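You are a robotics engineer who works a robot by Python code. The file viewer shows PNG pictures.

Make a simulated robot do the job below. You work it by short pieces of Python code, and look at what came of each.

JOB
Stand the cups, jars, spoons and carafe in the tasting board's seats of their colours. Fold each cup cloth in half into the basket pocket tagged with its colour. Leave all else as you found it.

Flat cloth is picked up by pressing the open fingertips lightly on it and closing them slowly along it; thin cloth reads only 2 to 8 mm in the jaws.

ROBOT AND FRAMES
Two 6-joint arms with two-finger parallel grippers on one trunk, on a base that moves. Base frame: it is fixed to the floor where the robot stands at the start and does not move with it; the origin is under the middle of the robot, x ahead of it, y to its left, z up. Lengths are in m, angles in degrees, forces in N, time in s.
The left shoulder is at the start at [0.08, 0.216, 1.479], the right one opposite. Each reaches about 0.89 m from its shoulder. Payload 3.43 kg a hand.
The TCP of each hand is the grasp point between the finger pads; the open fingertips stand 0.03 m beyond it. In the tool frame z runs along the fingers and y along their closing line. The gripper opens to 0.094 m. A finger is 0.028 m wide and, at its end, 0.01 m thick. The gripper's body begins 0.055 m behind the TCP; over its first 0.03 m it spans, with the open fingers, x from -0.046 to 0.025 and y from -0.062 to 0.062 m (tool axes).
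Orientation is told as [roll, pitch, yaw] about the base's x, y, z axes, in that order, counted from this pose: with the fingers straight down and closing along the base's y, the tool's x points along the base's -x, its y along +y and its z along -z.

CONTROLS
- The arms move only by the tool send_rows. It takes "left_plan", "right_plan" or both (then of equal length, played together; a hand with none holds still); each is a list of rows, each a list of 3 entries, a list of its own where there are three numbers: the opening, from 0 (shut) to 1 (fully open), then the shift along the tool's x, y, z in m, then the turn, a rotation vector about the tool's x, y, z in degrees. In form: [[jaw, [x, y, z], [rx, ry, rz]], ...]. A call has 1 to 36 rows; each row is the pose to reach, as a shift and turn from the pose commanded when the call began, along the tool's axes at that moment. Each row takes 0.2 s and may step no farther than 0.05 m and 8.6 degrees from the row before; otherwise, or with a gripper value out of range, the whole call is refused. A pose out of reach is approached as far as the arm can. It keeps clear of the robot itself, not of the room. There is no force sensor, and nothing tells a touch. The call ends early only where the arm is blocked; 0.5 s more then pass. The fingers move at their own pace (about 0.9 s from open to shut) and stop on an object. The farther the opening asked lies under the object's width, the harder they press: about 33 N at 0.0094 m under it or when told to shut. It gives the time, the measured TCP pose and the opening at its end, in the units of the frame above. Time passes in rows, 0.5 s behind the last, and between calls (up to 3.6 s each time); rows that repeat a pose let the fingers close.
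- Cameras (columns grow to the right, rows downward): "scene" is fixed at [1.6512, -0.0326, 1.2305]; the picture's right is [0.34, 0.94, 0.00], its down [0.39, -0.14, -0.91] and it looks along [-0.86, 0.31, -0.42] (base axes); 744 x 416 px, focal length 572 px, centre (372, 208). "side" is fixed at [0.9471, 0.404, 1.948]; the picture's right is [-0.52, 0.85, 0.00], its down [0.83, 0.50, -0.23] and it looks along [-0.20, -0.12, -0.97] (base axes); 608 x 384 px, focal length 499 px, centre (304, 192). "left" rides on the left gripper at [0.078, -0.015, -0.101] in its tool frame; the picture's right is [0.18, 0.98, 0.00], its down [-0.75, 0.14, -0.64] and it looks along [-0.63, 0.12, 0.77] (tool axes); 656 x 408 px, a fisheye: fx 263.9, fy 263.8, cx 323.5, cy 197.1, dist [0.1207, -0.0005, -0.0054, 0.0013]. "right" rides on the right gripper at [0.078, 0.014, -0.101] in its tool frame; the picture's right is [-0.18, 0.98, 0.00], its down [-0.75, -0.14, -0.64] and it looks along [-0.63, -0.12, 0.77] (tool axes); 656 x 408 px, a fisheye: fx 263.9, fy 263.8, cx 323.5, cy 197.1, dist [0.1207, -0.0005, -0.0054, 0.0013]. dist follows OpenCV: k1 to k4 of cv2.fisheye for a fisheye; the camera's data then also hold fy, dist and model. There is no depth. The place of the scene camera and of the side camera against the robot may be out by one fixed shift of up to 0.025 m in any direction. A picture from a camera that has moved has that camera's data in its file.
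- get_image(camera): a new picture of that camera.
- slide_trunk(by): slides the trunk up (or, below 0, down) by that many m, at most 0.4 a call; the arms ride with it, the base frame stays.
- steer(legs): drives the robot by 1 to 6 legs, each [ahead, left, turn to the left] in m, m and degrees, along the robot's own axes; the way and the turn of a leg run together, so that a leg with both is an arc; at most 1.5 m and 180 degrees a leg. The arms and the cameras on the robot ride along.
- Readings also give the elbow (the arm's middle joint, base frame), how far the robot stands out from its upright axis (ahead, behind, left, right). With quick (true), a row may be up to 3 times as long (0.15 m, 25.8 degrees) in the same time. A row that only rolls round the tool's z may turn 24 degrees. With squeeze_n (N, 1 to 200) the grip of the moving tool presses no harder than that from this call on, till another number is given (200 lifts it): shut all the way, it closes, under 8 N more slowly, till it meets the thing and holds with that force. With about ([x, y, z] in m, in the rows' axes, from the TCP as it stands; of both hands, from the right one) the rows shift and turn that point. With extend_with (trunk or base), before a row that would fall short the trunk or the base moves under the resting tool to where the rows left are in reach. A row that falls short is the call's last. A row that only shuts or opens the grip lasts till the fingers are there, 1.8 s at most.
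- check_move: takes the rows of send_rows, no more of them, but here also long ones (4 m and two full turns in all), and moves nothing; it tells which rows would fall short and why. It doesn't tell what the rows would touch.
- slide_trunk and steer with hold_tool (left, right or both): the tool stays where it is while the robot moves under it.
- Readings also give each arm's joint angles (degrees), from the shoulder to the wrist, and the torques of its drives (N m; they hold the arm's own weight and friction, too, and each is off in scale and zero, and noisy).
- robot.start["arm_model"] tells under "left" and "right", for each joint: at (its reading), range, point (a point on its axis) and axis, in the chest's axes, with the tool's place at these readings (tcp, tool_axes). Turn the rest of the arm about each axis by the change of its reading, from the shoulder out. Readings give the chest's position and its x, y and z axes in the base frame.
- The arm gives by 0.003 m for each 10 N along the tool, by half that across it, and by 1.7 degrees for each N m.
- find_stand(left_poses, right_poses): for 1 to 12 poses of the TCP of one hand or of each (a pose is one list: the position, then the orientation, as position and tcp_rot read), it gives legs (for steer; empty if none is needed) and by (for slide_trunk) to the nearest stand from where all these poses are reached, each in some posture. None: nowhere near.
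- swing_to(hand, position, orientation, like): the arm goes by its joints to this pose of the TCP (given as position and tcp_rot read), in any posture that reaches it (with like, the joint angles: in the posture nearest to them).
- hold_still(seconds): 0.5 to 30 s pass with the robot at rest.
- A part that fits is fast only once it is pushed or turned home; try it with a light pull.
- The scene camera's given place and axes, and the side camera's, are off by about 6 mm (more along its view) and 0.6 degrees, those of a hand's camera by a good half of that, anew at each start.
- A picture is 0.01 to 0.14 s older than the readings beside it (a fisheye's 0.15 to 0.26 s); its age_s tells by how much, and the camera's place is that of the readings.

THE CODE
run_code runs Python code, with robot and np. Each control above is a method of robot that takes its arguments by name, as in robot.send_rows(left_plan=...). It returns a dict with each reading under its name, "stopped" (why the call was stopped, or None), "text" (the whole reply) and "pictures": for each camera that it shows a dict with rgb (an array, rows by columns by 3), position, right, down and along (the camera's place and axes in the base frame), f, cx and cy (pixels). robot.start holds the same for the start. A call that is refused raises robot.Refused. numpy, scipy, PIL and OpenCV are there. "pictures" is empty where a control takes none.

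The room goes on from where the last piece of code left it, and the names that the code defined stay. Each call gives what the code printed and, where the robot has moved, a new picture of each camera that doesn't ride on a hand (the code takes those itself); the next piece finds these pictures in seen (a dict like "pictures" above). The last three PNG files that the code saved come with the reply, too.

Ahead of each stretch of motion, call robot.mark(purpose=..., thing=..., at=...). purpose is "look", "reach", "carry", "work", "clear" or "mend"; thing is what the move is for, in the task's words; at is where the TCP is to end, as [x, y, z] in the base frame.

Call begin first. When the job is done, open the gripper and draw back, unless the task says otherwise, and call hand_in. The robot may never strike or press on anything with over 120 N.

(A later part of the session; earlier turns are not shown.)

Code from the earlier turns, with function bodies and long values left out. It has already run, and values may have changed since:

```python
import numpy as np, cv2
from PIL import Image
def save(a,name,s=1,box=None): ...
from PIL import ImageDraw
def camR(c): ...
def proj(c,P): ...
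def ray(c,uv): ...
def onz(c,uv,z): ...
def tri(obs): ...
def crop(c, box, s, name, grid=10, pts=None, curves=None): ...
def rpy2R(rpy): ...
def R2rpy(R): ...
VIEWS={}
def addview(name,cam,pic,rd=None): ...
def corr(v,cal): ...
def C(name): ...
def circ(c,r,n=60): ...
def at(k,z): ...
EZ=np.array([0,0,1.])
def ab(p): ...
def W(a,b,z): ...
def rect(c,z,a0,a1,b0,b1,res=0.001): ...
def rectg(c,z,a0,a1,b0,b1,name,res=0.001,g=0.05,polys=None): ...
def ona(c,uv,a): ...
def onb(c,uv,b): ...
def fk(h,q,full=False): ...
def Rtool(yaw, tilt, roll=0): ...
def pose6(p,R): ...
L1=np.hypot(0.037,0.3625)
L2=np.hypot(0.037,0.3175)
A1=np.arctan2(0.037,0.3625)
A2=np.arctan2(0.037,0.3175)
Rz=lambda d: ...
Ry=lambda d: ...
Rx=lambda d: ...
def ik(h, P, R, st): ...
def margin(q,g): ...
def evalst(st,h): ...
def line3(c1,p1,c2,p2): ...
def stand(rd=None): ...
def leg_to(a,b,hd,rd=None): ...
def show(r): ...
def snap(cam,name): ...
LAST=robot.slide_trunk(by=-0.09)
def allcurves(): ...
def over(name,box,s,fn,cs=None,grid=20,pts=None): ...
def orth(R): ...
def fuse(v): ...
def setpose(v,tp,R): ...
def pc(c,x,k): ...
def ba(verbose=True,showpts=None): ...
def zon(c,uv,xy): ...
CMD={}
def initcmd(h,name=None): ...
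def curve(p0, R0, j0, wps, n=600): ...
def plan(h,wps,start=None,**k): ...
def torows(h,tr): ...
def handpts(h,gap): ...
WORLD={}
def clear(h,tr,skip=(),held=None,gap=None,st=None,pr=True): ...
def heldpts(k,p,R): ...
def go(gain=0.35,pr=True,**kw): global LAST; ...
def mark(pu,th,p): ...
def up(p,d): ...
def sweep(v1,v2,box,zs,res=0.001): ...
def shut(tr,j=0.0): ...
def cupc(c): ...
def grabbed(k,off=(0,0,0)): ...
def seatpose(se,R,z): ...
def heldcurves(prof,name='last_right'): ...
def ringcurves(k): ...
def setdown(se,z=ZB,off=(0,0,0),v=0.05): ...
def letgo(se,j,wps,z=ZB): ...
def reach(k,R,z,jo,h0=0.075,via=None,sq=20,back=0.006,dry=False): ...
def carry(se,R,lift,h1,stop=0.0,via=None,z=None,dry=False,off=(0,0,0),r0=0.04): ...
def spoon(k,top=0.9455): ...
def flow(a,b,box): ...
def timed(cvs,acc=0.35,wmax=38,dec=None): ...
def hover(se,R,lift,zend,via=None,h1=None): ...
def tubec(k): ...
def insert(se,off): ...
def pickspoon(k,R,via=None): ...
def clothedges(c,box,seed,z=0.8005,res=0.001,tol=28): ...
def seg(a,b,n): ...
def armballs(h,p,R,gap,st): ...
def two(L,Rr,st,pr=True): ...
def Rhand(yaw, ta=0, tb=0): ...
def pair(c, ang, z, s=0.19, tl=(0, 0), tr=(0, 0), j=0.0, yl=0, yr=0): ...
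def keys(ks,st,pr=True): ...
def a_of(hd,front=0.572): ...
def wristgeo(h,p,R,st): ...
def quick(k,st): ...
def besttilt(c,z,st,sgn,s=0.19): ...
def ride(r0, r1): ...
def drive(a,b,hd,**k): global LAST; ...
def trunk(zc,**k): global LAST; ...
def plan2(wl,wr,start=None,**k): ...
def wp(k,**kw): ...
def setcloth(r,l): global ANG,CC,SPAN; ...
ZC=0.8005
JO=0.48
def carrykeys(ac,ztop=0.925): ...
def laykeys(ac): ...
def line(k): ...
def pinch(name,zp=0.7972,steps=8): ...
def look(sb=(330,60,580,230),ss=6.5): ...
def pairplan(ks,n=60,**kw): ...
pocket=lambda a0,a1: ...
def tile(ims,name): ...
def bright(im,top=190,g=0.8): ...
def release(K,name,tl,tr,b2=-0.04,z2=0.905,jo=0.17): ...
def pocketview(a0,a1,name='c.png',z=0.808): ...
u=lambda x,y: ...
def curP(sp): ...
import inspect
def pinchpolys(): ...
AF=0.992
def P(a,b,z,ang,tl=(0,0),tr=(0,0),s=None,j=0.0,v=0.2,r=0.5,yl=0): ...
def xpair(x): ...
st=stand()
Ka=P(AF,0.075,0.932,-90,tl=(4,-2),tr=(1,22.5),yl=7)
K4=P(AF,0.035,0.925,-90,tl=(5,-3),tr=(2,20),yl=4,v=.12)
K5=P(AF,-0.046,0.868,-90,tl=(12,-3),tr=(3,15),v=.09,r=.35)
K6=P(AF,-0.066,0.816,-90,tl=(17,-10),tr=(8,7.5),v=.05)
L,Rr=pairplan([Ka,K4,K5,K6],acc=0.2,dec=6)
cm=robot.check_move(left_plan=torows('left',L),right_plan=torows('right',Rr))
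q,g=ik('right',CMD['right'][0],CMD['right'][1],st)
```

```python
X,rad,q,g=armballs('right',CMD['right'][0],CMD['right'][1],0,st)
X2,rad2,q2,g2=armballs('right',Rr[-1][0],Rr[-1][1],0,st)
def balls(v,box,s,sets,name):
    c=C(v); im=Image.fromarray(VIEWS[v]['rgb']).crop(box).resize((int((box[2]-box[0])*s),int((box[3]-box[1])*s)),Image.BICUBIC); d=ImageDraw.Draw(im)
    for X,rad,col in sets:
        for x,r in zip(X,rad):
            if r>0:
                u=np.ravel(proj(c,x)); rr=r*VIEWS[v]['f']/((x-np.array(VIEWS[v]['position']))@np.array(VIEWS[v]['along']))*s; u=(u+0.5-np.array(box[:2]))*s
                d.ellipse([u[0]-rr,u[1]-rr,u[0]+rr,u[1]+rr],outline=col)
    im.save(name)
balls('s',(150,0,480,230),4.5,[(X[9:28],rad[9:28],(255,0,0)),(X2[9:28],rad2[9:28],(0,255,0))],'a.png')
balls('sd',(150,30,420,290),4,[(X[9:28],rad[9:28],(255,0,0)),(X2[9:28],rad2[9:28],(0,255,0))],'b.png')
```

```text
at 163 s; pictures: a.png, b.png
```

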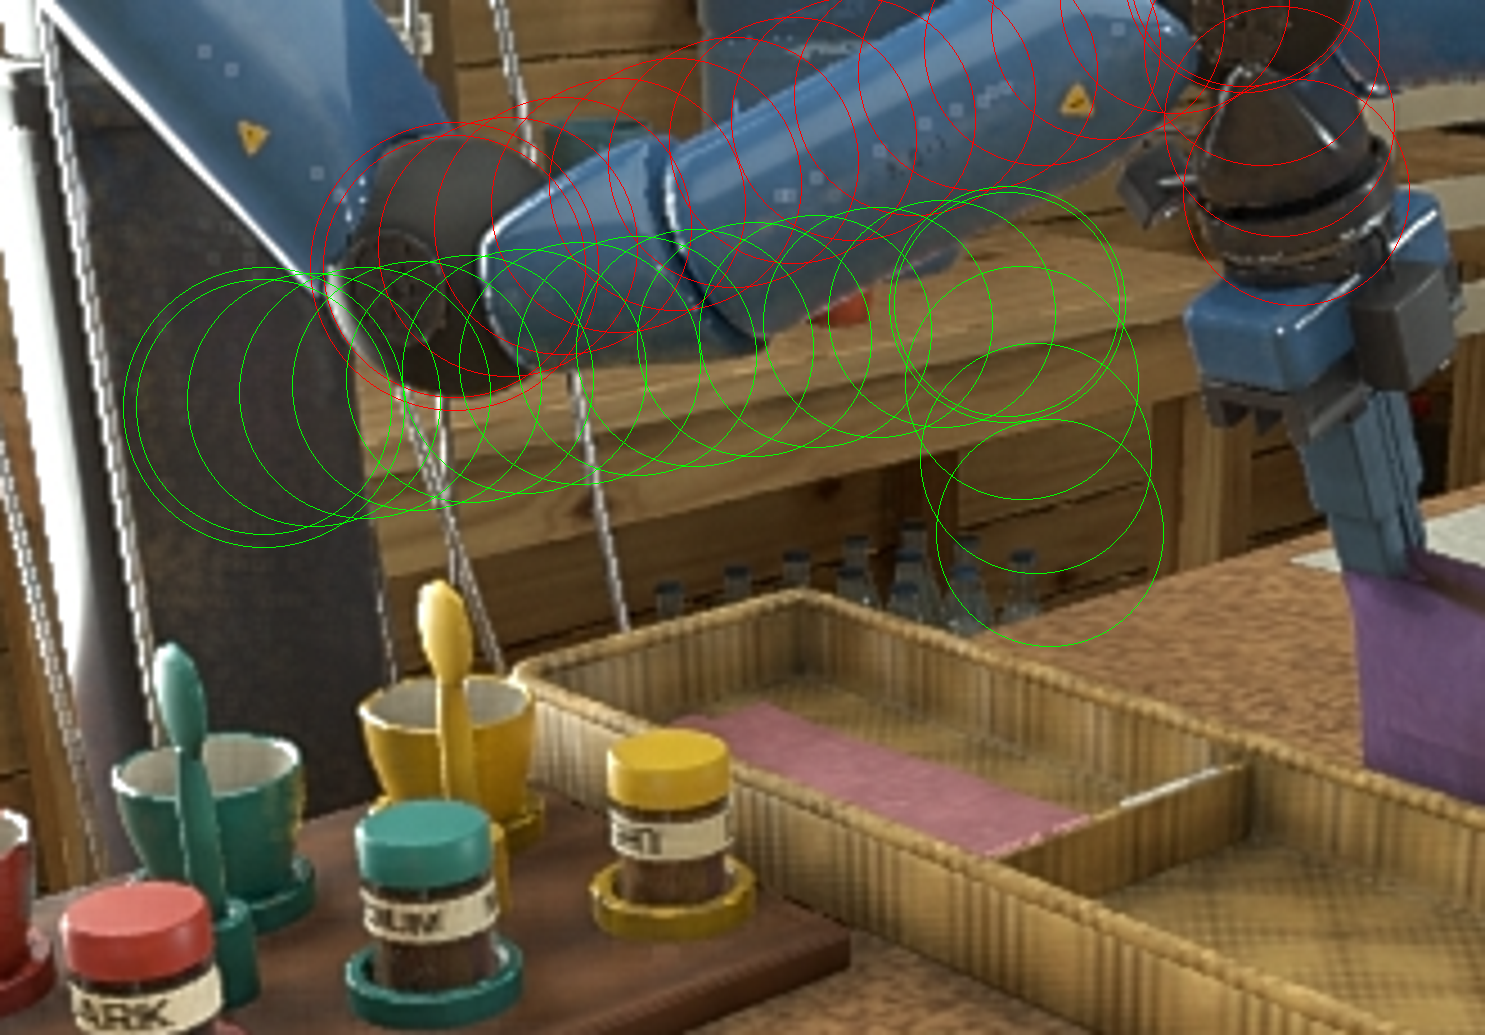

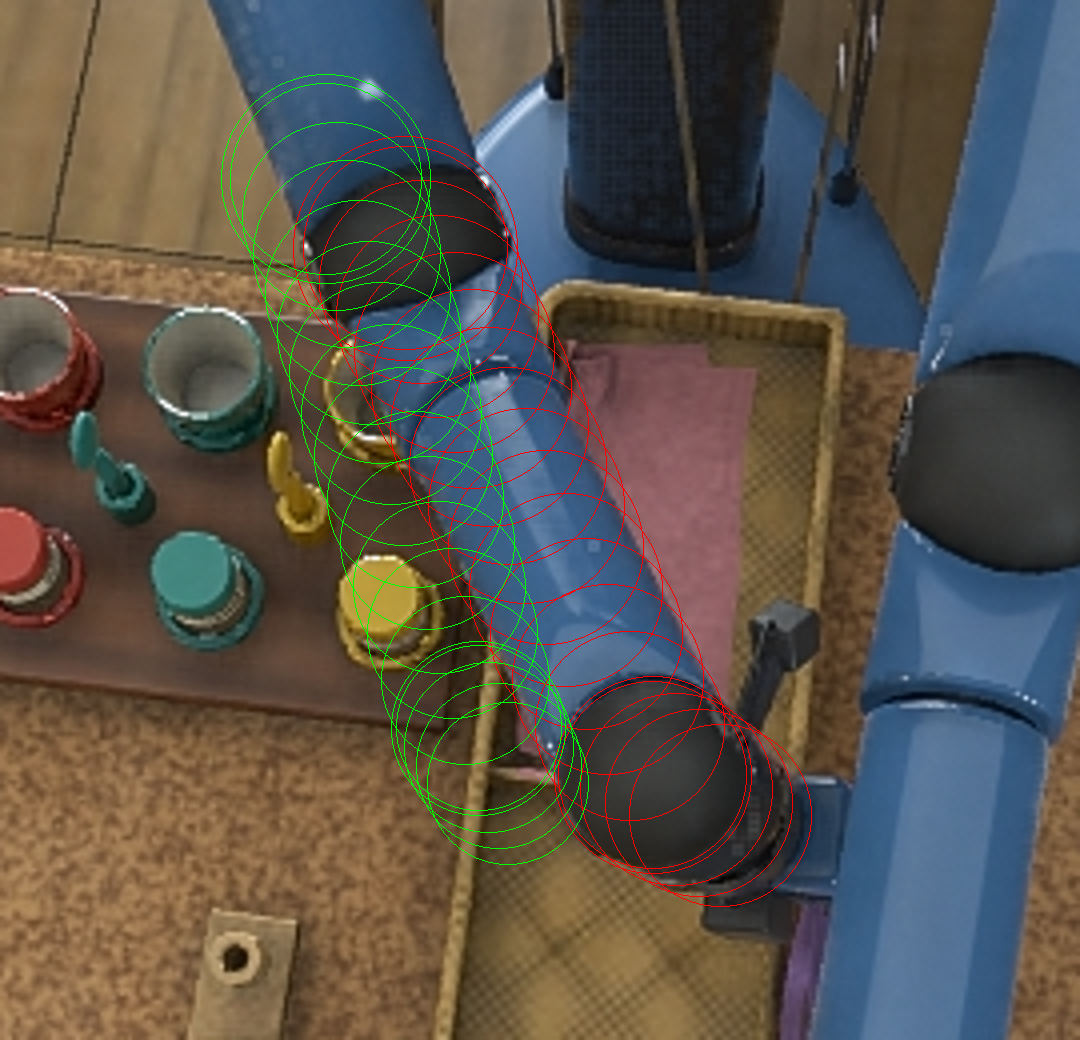

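```python
print(L1,L2,np.degrees(A1),np.degrees(A2))
def forearm(E,Wc,n=14):
    d=Wc-E; e=d/np.linalg.norm(d); dn=-EZ+e*e[2]; dn/=np.linalg.norm(dn); t=np.linspace(0,1,n)
    off=np.interp(t,[0,0.3,0.85,1],[0,0.028,0.012,0]); rad=np.interp(t,[0,0.15,0.3,0.85,1],[0.052,0.042,0.042,0.037,0.038])
    return E+t[:,None]*d+off[:,None]*dn,rad
def armballs(h,p,R,gap,st):
    q,g=ik(h,p,R,st); H=p+handpts(h,gap)@R.T; F,fr=forearm(g['E'],g['Wc'],20)
    X=np.r_[seg(g['S'],g['E'],10),F,seg(g['Wc'],p-0.125*R[:,2],4),H]
    return X,np.r_[[0.055]*10,fr,[0.038]*4,np.zeros(len(H))],q,g
src=inspect.getsource(wristgeo).replace("X=np.r_[seg(E,Wc,12),seg(Wc,p-0.125*R[:,2],3)]; rad=np.r_[np.linspace(0.05,0.038,12),[0.04]*3]","F,fr=forearm(E,Wc,16); X=np.r_[F,seg(Wc,p-0.125*R[:,2],3)]; rad=np.r_[fr,[0.038]*3]")
exec(src)
sets=[]
for h in('left','right'):
    X,rad,q,g=armballs(h,CMD[h][0],CMD[h][1],0,st); sets.append((X[9:34],rad[9:34],(255,0,0)))
balls('s',(150,0,620,230),3.3,sets,'a.png'); balls('sd',(150,30,470,384),3.5,sets,'b.png')
two(L,Rr,st); print(np.array([quick([l,r],st) for l,r in zip(L,Rr)]).round(3).T[2:])
```

```text
0.36438338326548314 0.31964863522311493 5.827938234584281 6.647006772249159
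16 rows {'jl': (3.691, 15), 'jr': (8.423, 3), 'arms': (0.014, 0), 'basket': (0.02, 15), 'thing': ((0.025, 15), 'spY')}
[[0.025 0.027 0.029 0.031 0.031 0.032 0.033 0.033 0.033 0.033 0.034 0.034
  0.034 0.034 0.034 0.034]
 [0.076 0.075 0.068 0.062 0.055 0.048 0.04  0.034 0.03  0.028 0.027 0.026
  0.02  0.017 0.016 0.016]]
at 163 s; pictures: a.png, b.png
```

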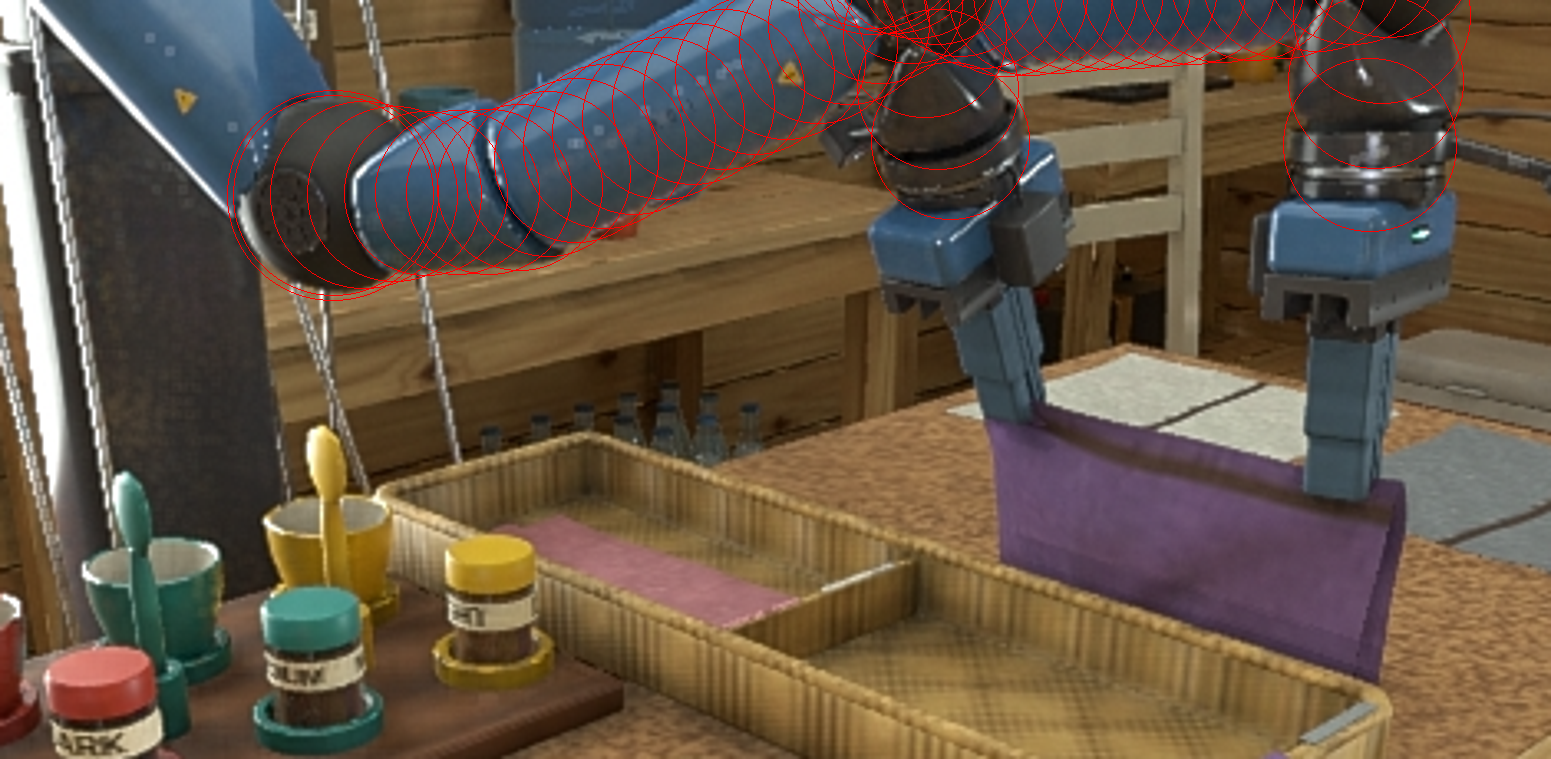

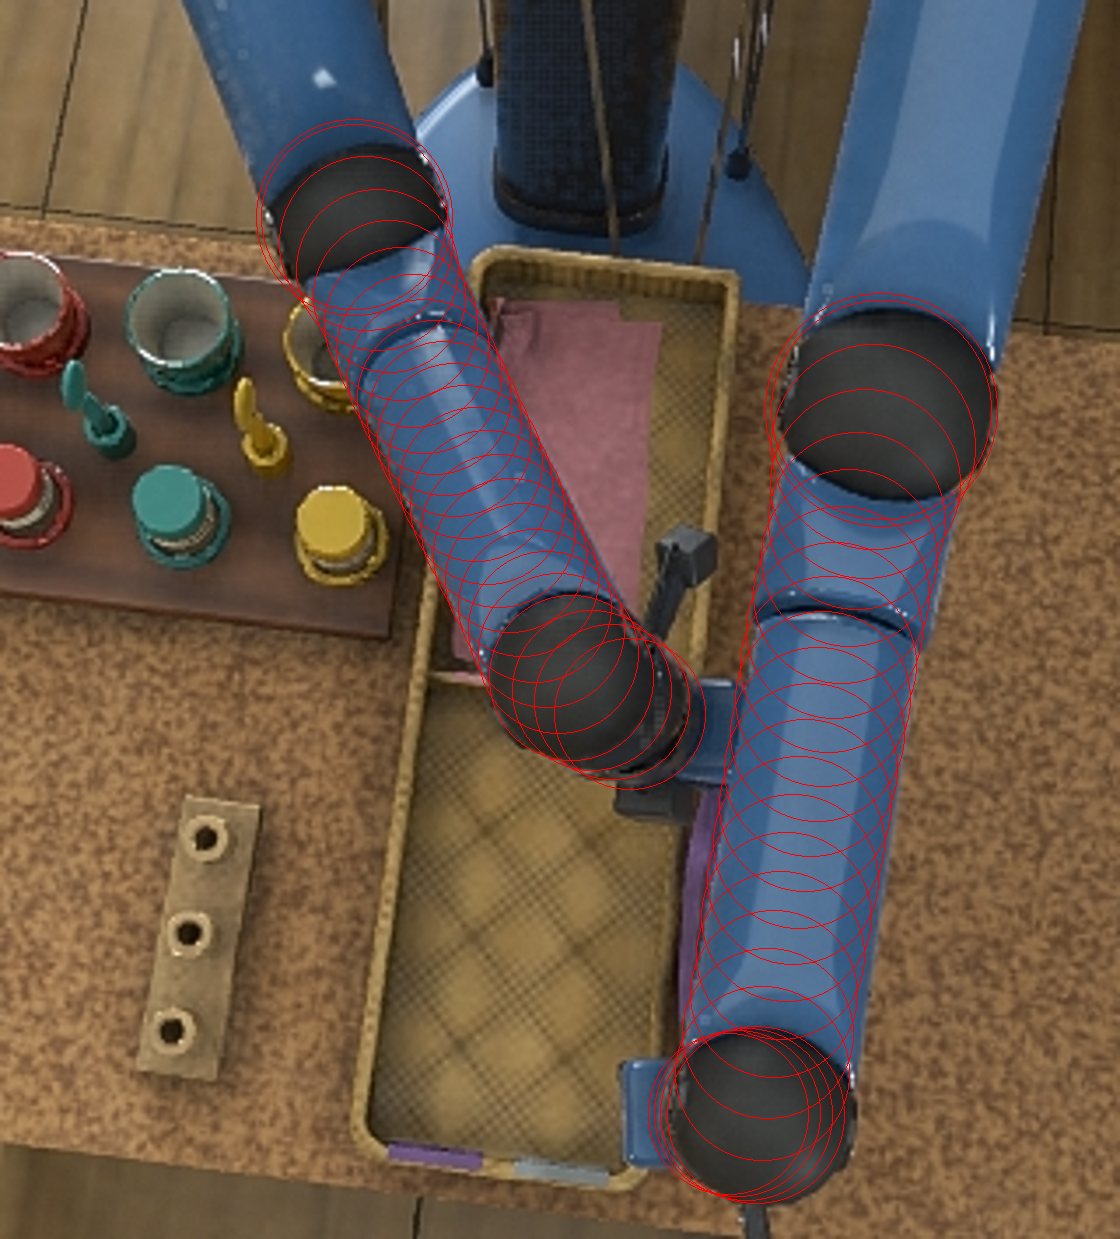

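```python
cl=[two([l],[r],st,False)['arms'][0] for l,r in zip(L,Rr)]; print(cl)
assert min(cl[1:])>0.012
mark('carry','purple cup cloth',Rr[-1][0]); go(left=L,right=Rr); look((330,80,600,290),5.5)
```

```text
[0.014, 0.018, 0.022, 0.024, 0.027, 0.03, 0.032, 0.032, 0.032, 0.032, 0.033, 0.033, 0.033, 0.034, 0.034, 0.034]
left at [ 1.0783 -0.0605  0.8435] err mm [-0.8  0.3 -0.7] deg [0.   0.16 0.05] gap 0.002 chest z 1.307 stopped None
right at [ 0.8938 -0.0703  0.8453] err mm [ 1.7 -0.4 -0.2] deg [ 0.14 -0.14  0.06] gap 0.0019 chest z 1.307 stopped None
at 167 s; pictures: scene, side, a.png, b.png, c.png
```

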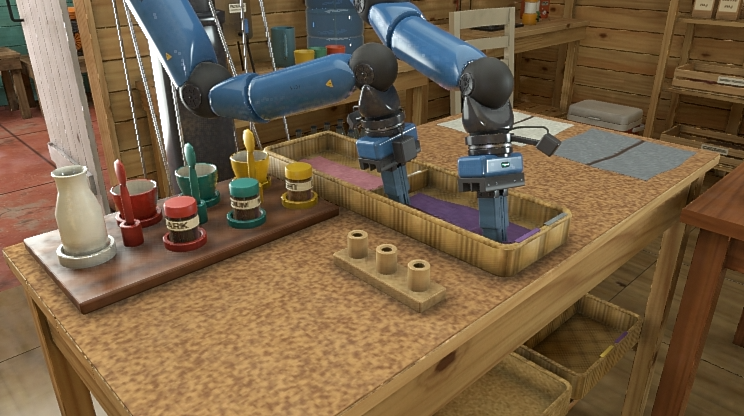

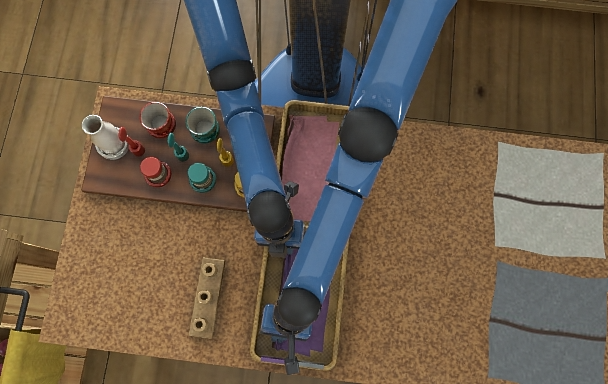

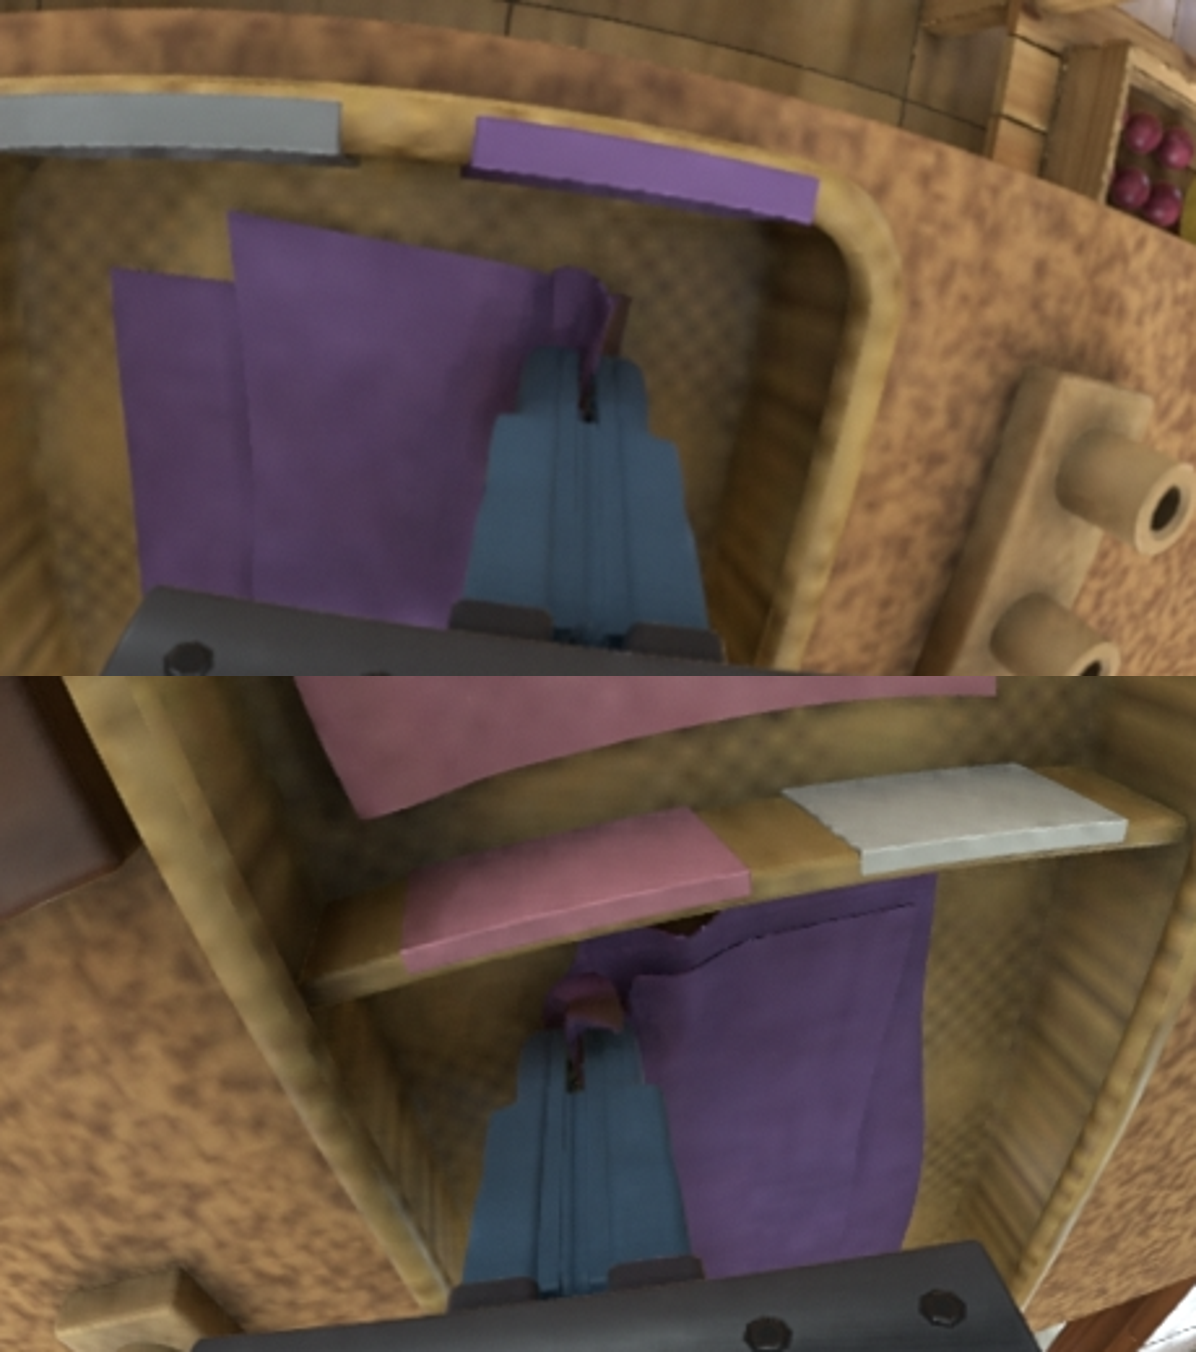

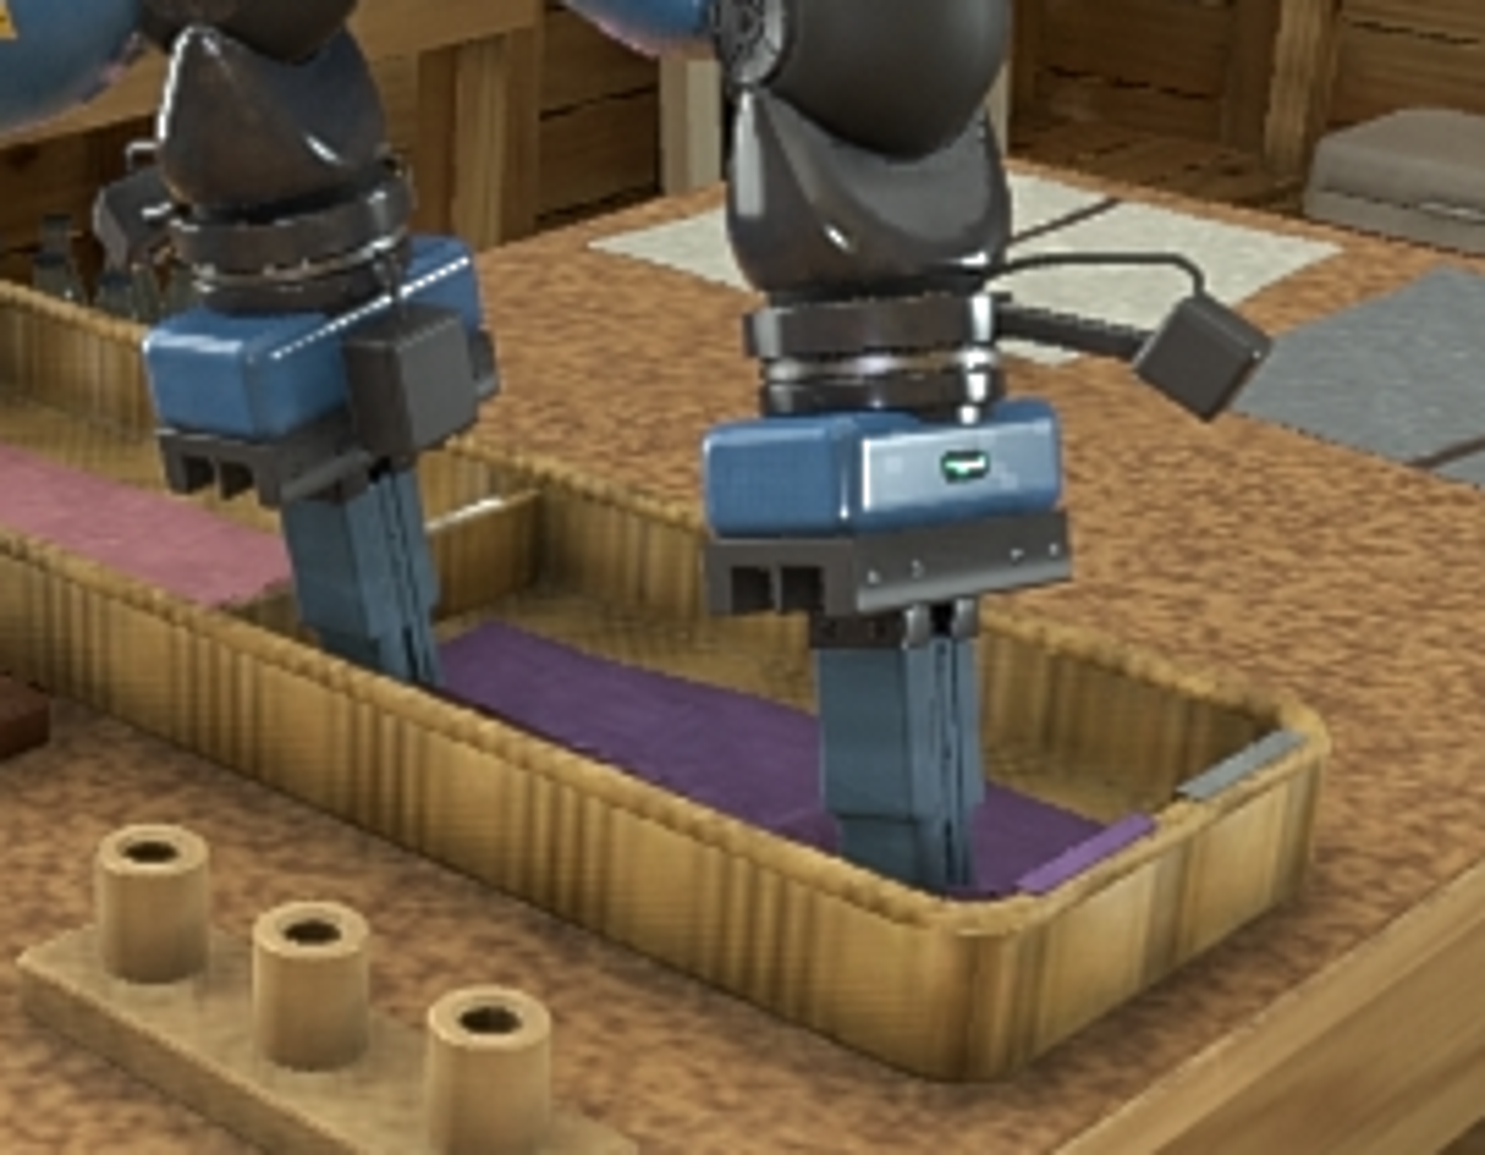

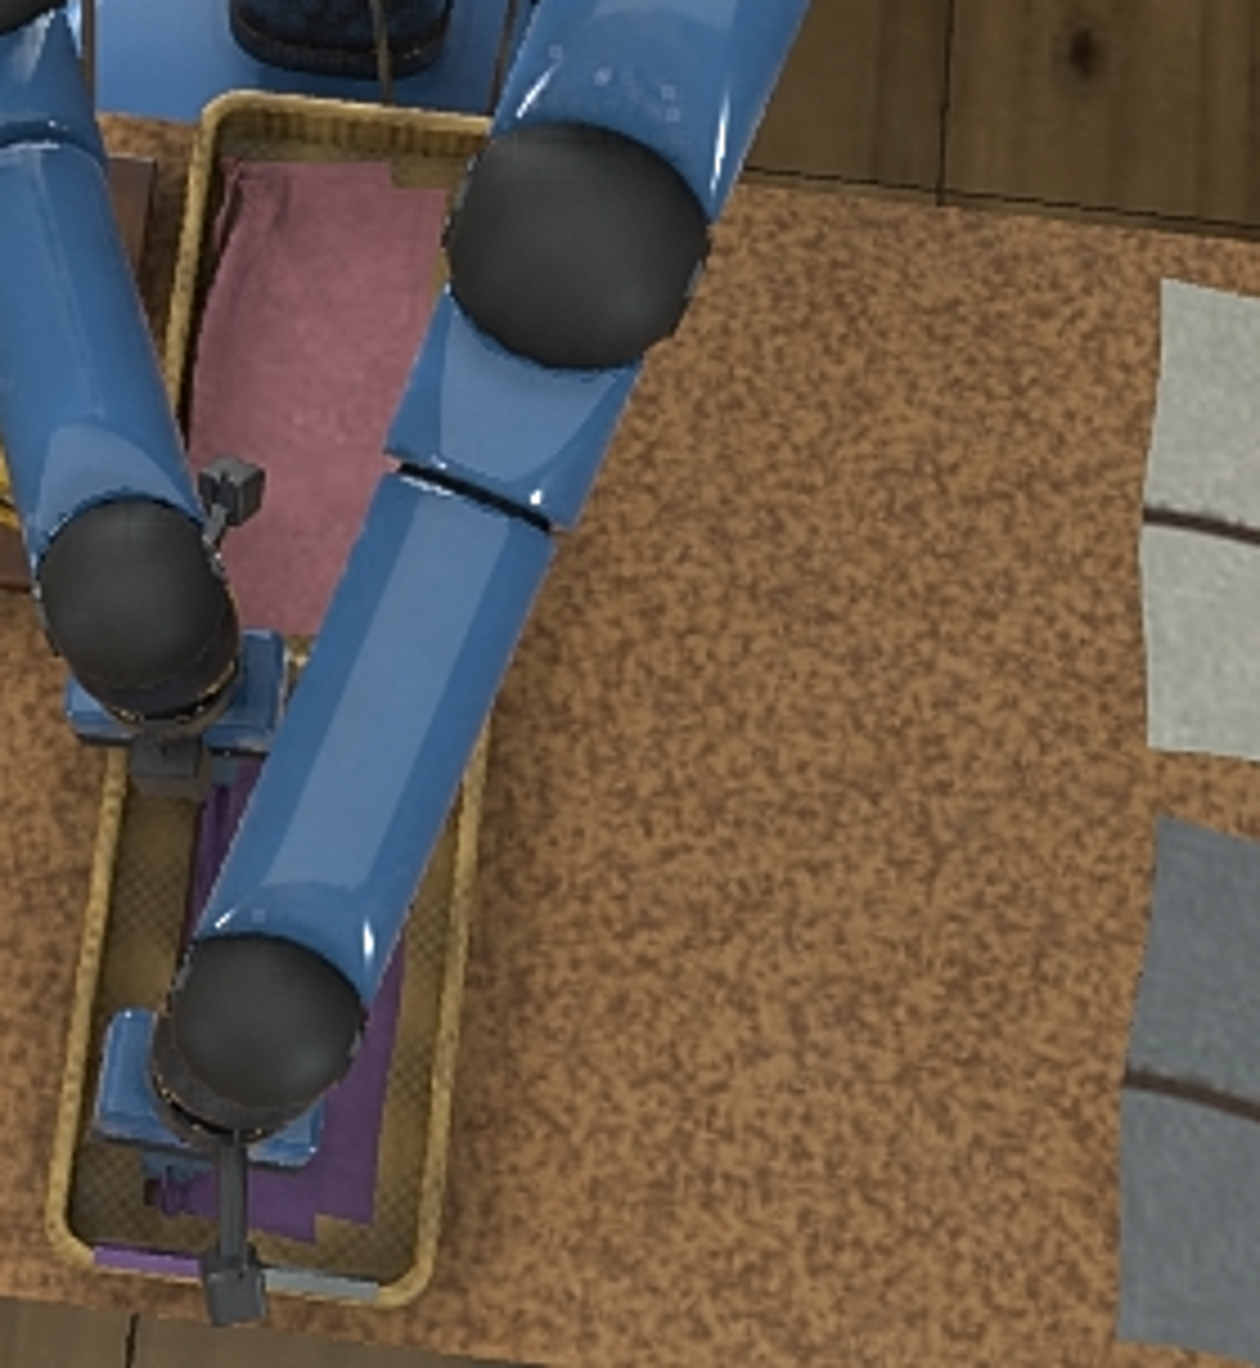

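```python
fuse(snap('left','last_left')); fuse(snap('right','last_right')); pocketview(0.84,1.15,'a.png')
tile([bright(crop(VIEWS['last_left'],(240,70,400,210),5.5,None,0)),bright(crop(VIEWS['last_right'],(270,60,430,200),5.5,None,0))],'b.png')
```

```text
at 167 s; pictures: a.png, b.png
```

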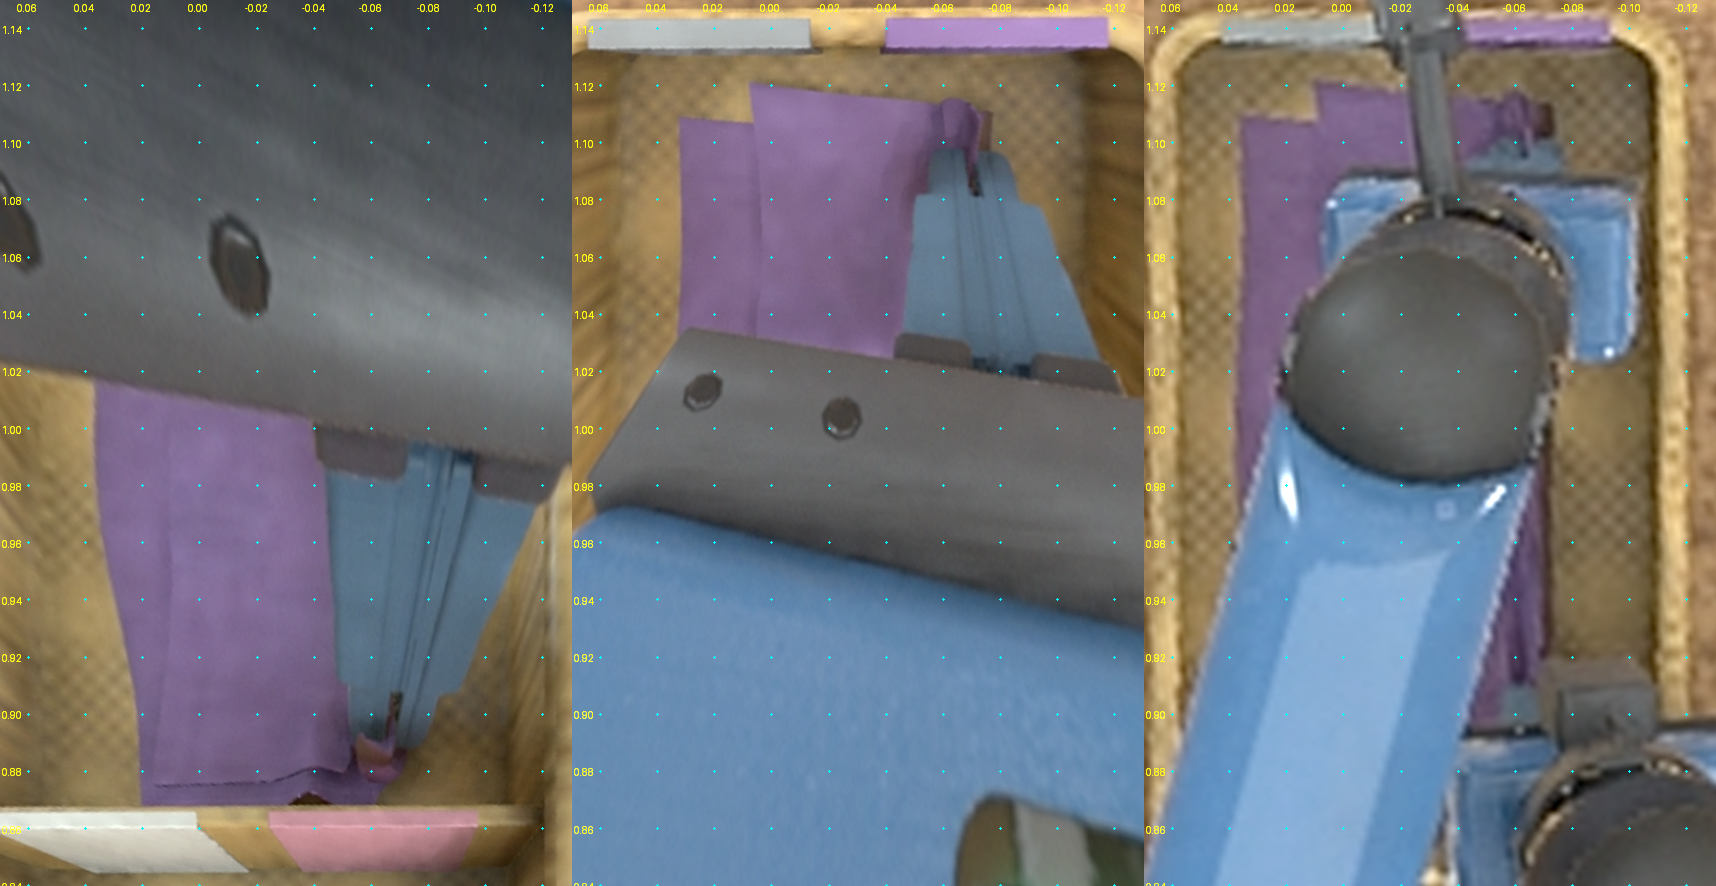

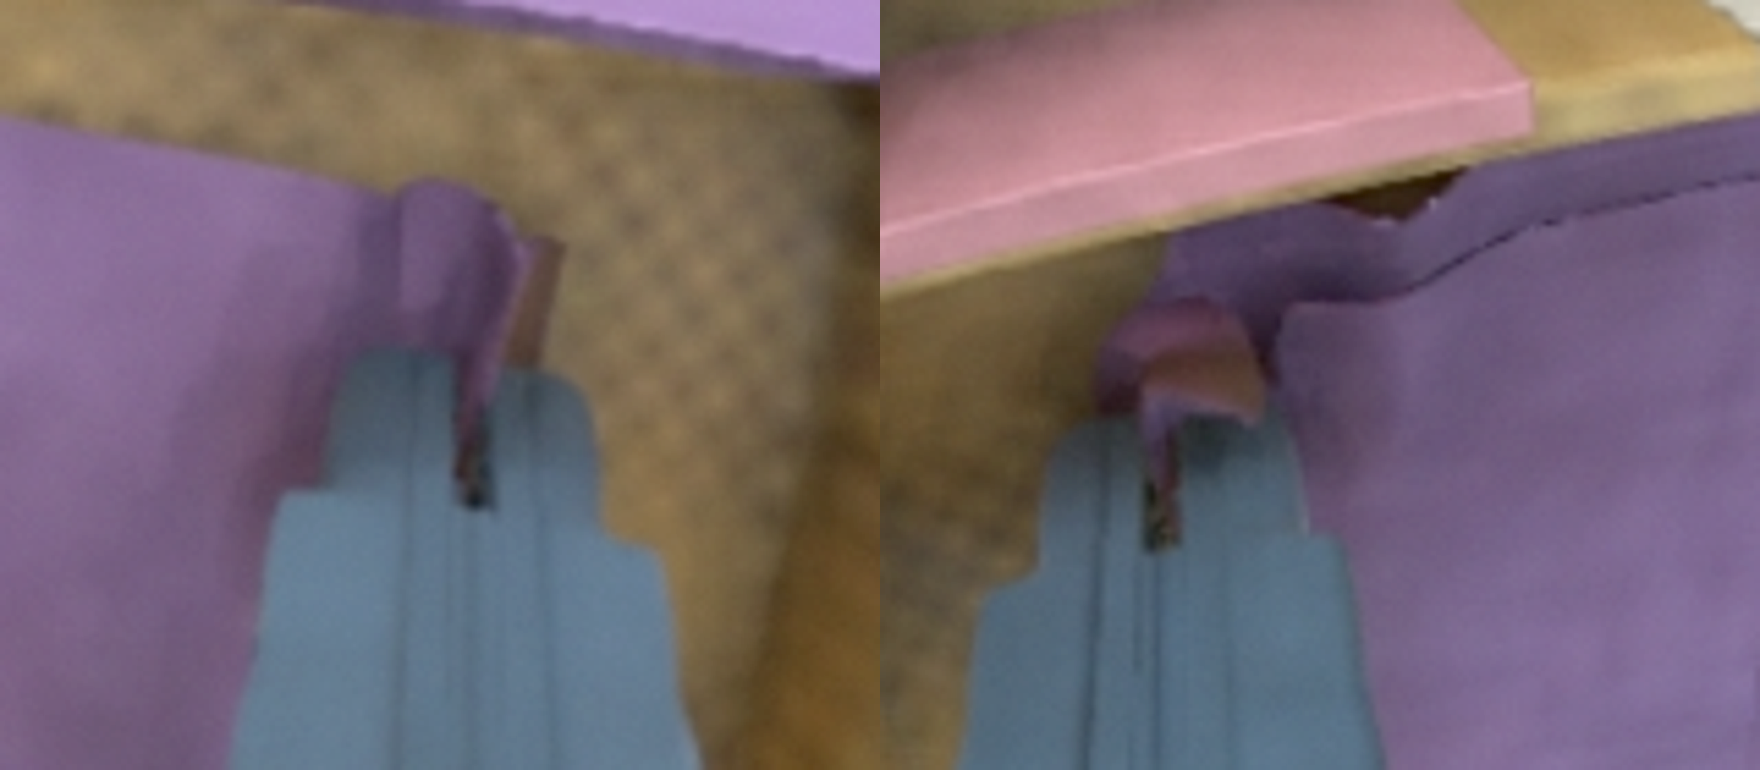

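```python
st=stand()
for b,tl,tr in((-0.082,(18,-12),(8,3)),(-0.082,(19,-12),(7,2)),(-0.080,(19,-11),(7,3))):
    K7=P(AF,b,0.8155,-90,tl=tl,tr=tr,v=.04); keys([xpair(K7['x'])],st); K7o=P(AF,b,0.8155,-90,tl=tl,tr=tr,j=0.17); keys([xpair(K7o['x'])],st)
    K8=P(AF,b-0.001,0.85,-90,tl=tl,tr=tr,j=0.17); keys([xpair(K8['x'])],st)
```

```text
1 rows {'jl': (2.137, 0), 'jr': (15.753, 0), 'arms': (0.025, 0), 'basket': (0.007, 0), 'thing': ((0.027, 0), 'spY')}
1 rows {'jl': (2.137, 0), 'jr': (15.753, 0), 'arms': (0.025, 0), 'basket': (0.0, 0), 'thing': ((0.027, 0), 'spY')}
1 rows {'jl': (5.196, 0), 'jr': (10.114, 0), 'arms': (0.023, 0), 'basket': (0.006, 0), 'thing': ((0.033, 0), 'spY')}
1 rows {'jl': (3.982, 0), 'jr': (14.804, 0), 'arms': (0.019, 0), 'basket': (0.008, 0), 'thing': ((0.029, 0), 'spY')}
1 rows {'jl': (3.982, 0), 'jr': (14.804, 0), 'arms': (0.019, 0), 'basket': (0.0, 0), 'thing': ((0.029, 0), 'spY')}
1 rows {'jl': (5.306, 0), 'jr': (9.179, 0), 'arms': (0.018, 0), 'basket': (0.006, 0), 'thing': ((0.035, 0), 'spY')}
1 rows {'jl': (4.129, 0), 'jr': (15.156, 0), 'arms': (0.019, 0), 'basket': (0.009, 0), 'thing': ((0.028, 0), 'spY')}
1 rows {'jl': (4.129, 0), 'jr': (15.156, 0), 'arms': (0.019, 0), 'basket': (0.001, 0), 'thing': ((0.028, 0), 'spY')}
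1 rows {'jl': (5.891, 0), 'jr': (9.526, 0), 'arms': (0.018, 0), 'basket': (0.008, 0), 'thing': ((0.034, 0), 'spY')}
at 167 s; pictures: none, as the robot has not moved
```

```python
snap('side','sd'); snap('scene','s')
tile([bright(rectg(C(v),ZC,0.84,1.16,0.37,0.69,None,0.0006,0.02)) for v in('sd','s')],'a.png')
print([k for k in VIEWS])
```

```text
['scene0', 'side0', 'left0', 'right0', 'left1', 'right1', 'scene1', 'side1', 'left2', 'right2', 'scene2', 'side2', 'tmp', 'last_right', 's', 'scene3', 'side3', 'right4', 'right5', 'right6', 'right7', 'right7b', 'sd', 'last_left', 'right8', 'left8', 'right9', 'left9', 'k6']
at 167 s; pictures: a.png
```

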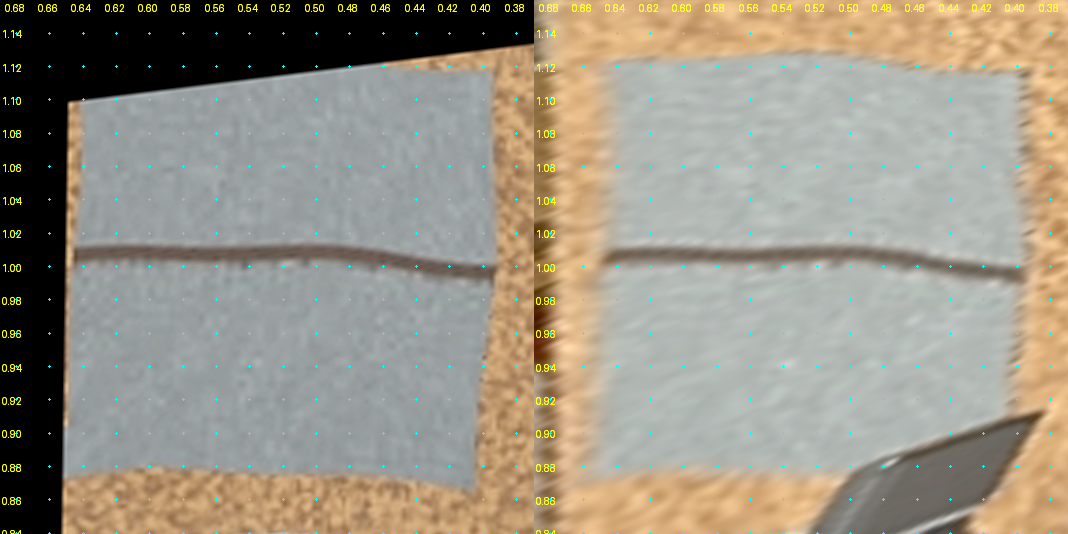

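```python
st=stand(); S0=SPAN
K7=P(AF,-0.080,0.8155,-90,tl=(18.5,-11),tr=(8,4),v=.04)
La,Ra=pairplan([K6,K7],acc=0.12); 
Ko=P(AF,-0.076,0.8165,-90,tl=(18.5,-11),tr=(8,4),j=0.16); ko=xpair(Ko['x'])
Kb=P(AF,-0.076,0.855,-90,tl=(15,-9),tr=(6,7),j=0.16,v=0.05,r=0.4)
Kc=P(AF,-0.035,0.895,-78,tl=(7,-3),tr=(3,10),j=0.3,v=0.14)
Kd=P(0.99,0.01,0.89,-35,tl=(1,0),tr=(1,3),j=JO,v=0.2)
Ke=P(0.985,st[1]+0.103,0.88,-2.4,j=JO,v=0.2)
Lb,Rb=pairplan([Ko,Kb,Kc,Kd,Ke],acc=0.25,wmax=38,dec=7)
two(La+[ko[0]],Ra+[ko[1]],st); two(Lb,Rb,st)
print([two([l],[r],st,False) for l,r in list(zip(Lb,Rb))[::3]])
L=La+[ko[0]]+Lb; Rr=Ra+[ko[1]]+Rb; print(len(L))
cm=robot.check_move(left_plan=torows('left',L),right_plan=torows('right',Rr)); print(cm['text'])
```

```text
5 rows {'jl': (2.591, 0), 'jr': (16.097, 4), 'arms': (0.024, 4), 'basket': (0.005, 4), 'thing': ((0.026, 0), 'spY')}
23 rows {'jl': (4.715, 0), 'jr': (3.099, 10), 'arms': (0.025, 0), 'basket': (0.006, 0), 'thing': ((0.028, 0), 'spY')}
[{'jl': (4.715, 0), 'jr': (14.729, 0), 'arms': (0.025, 0), 'basket': (0.006, 0), 'thing': ((0.028, 0), 'spY')}, {'jl': (5.788, 0), 'jr': (9.946, 0), 'arms': (0.029, 0), 'basket': (0.014, 0), 'thing': ((0.03, 0), 'spY')}, {'jl': (4.863, 0), 'jr': (5.518, 0), 'arms': (0.043, 0), 'basket': (0.034, 0), 'thing': ((0.039, 0), 'spY')}, {'jl': (6.838, 0), 'jr': (3.326, 0), 'arms': (0.06, 0), 'basket': (0.042, 0), 'thing': ((0.046, 0), 'spY')}, {'jl': (15.838, 0), 'jr': (3.523, 0), 'arms': (0.081, 0), 'basket': (0.04, 0), 'thing': ((0.054, 0), 'spY')}, {'jl': (13.871, 0), 'jr': (5.989, 0), 'arms': (0.103, 0), 'basket': (0.039, 0), 'thing': ((0.062, 0), 'spY')}, {'jl': (8.265, 0), 'jr': (10.5, 0), 'arms': (0.1, 0), 'basket': (0.038, 0), 'thing': ((0.08, 0), 'spY')}, {'jl': (6.624, 0), 'jr': (12.67, 0), 'arms': (0.1, 0),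 'basket': (0.041, 0), 'thing': ((0.09, 0), 'spY')}]
28
every row is in reach
at 167 s; pictures: scene, side
```

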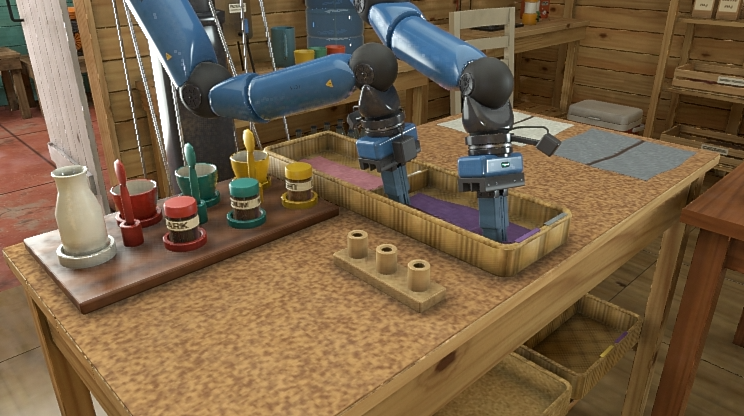

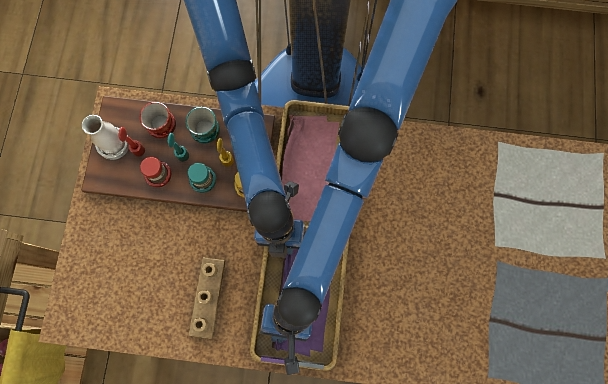

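```python
mark('work','purple cup cloth',Ra[-1][0]); go(left=La,right=Ra)
fuse(snap('left','last_left')); fuse(snap('right','last_right')); snap('side','sd'); pocketview(0.84,1.15,'a.png')
tile([bright(crop(VIEWS['last_left'],(240,70,400,210),5.5,None,0)),bright(crop(VIEWS['last_right'],(270,60,430,200),5.5,None,0))],'b.png')
```

```text
left at [ 1.0769 -0.0754  0.8433] err mm [-1.5 -1.1 -0.2] deg [-0.2   0.23 -0.25] gap 0.002 chest z 1.307 stopped None
right at [ 0.8938 -0.082   0.8461] err mm [1.7 0.1 0.9] deg [ 0.21  0.02 -0.08] gap 0.0019 chest z 1.307 stopped None
at 168 s; pictures: scene, side, a.png, b.png
```

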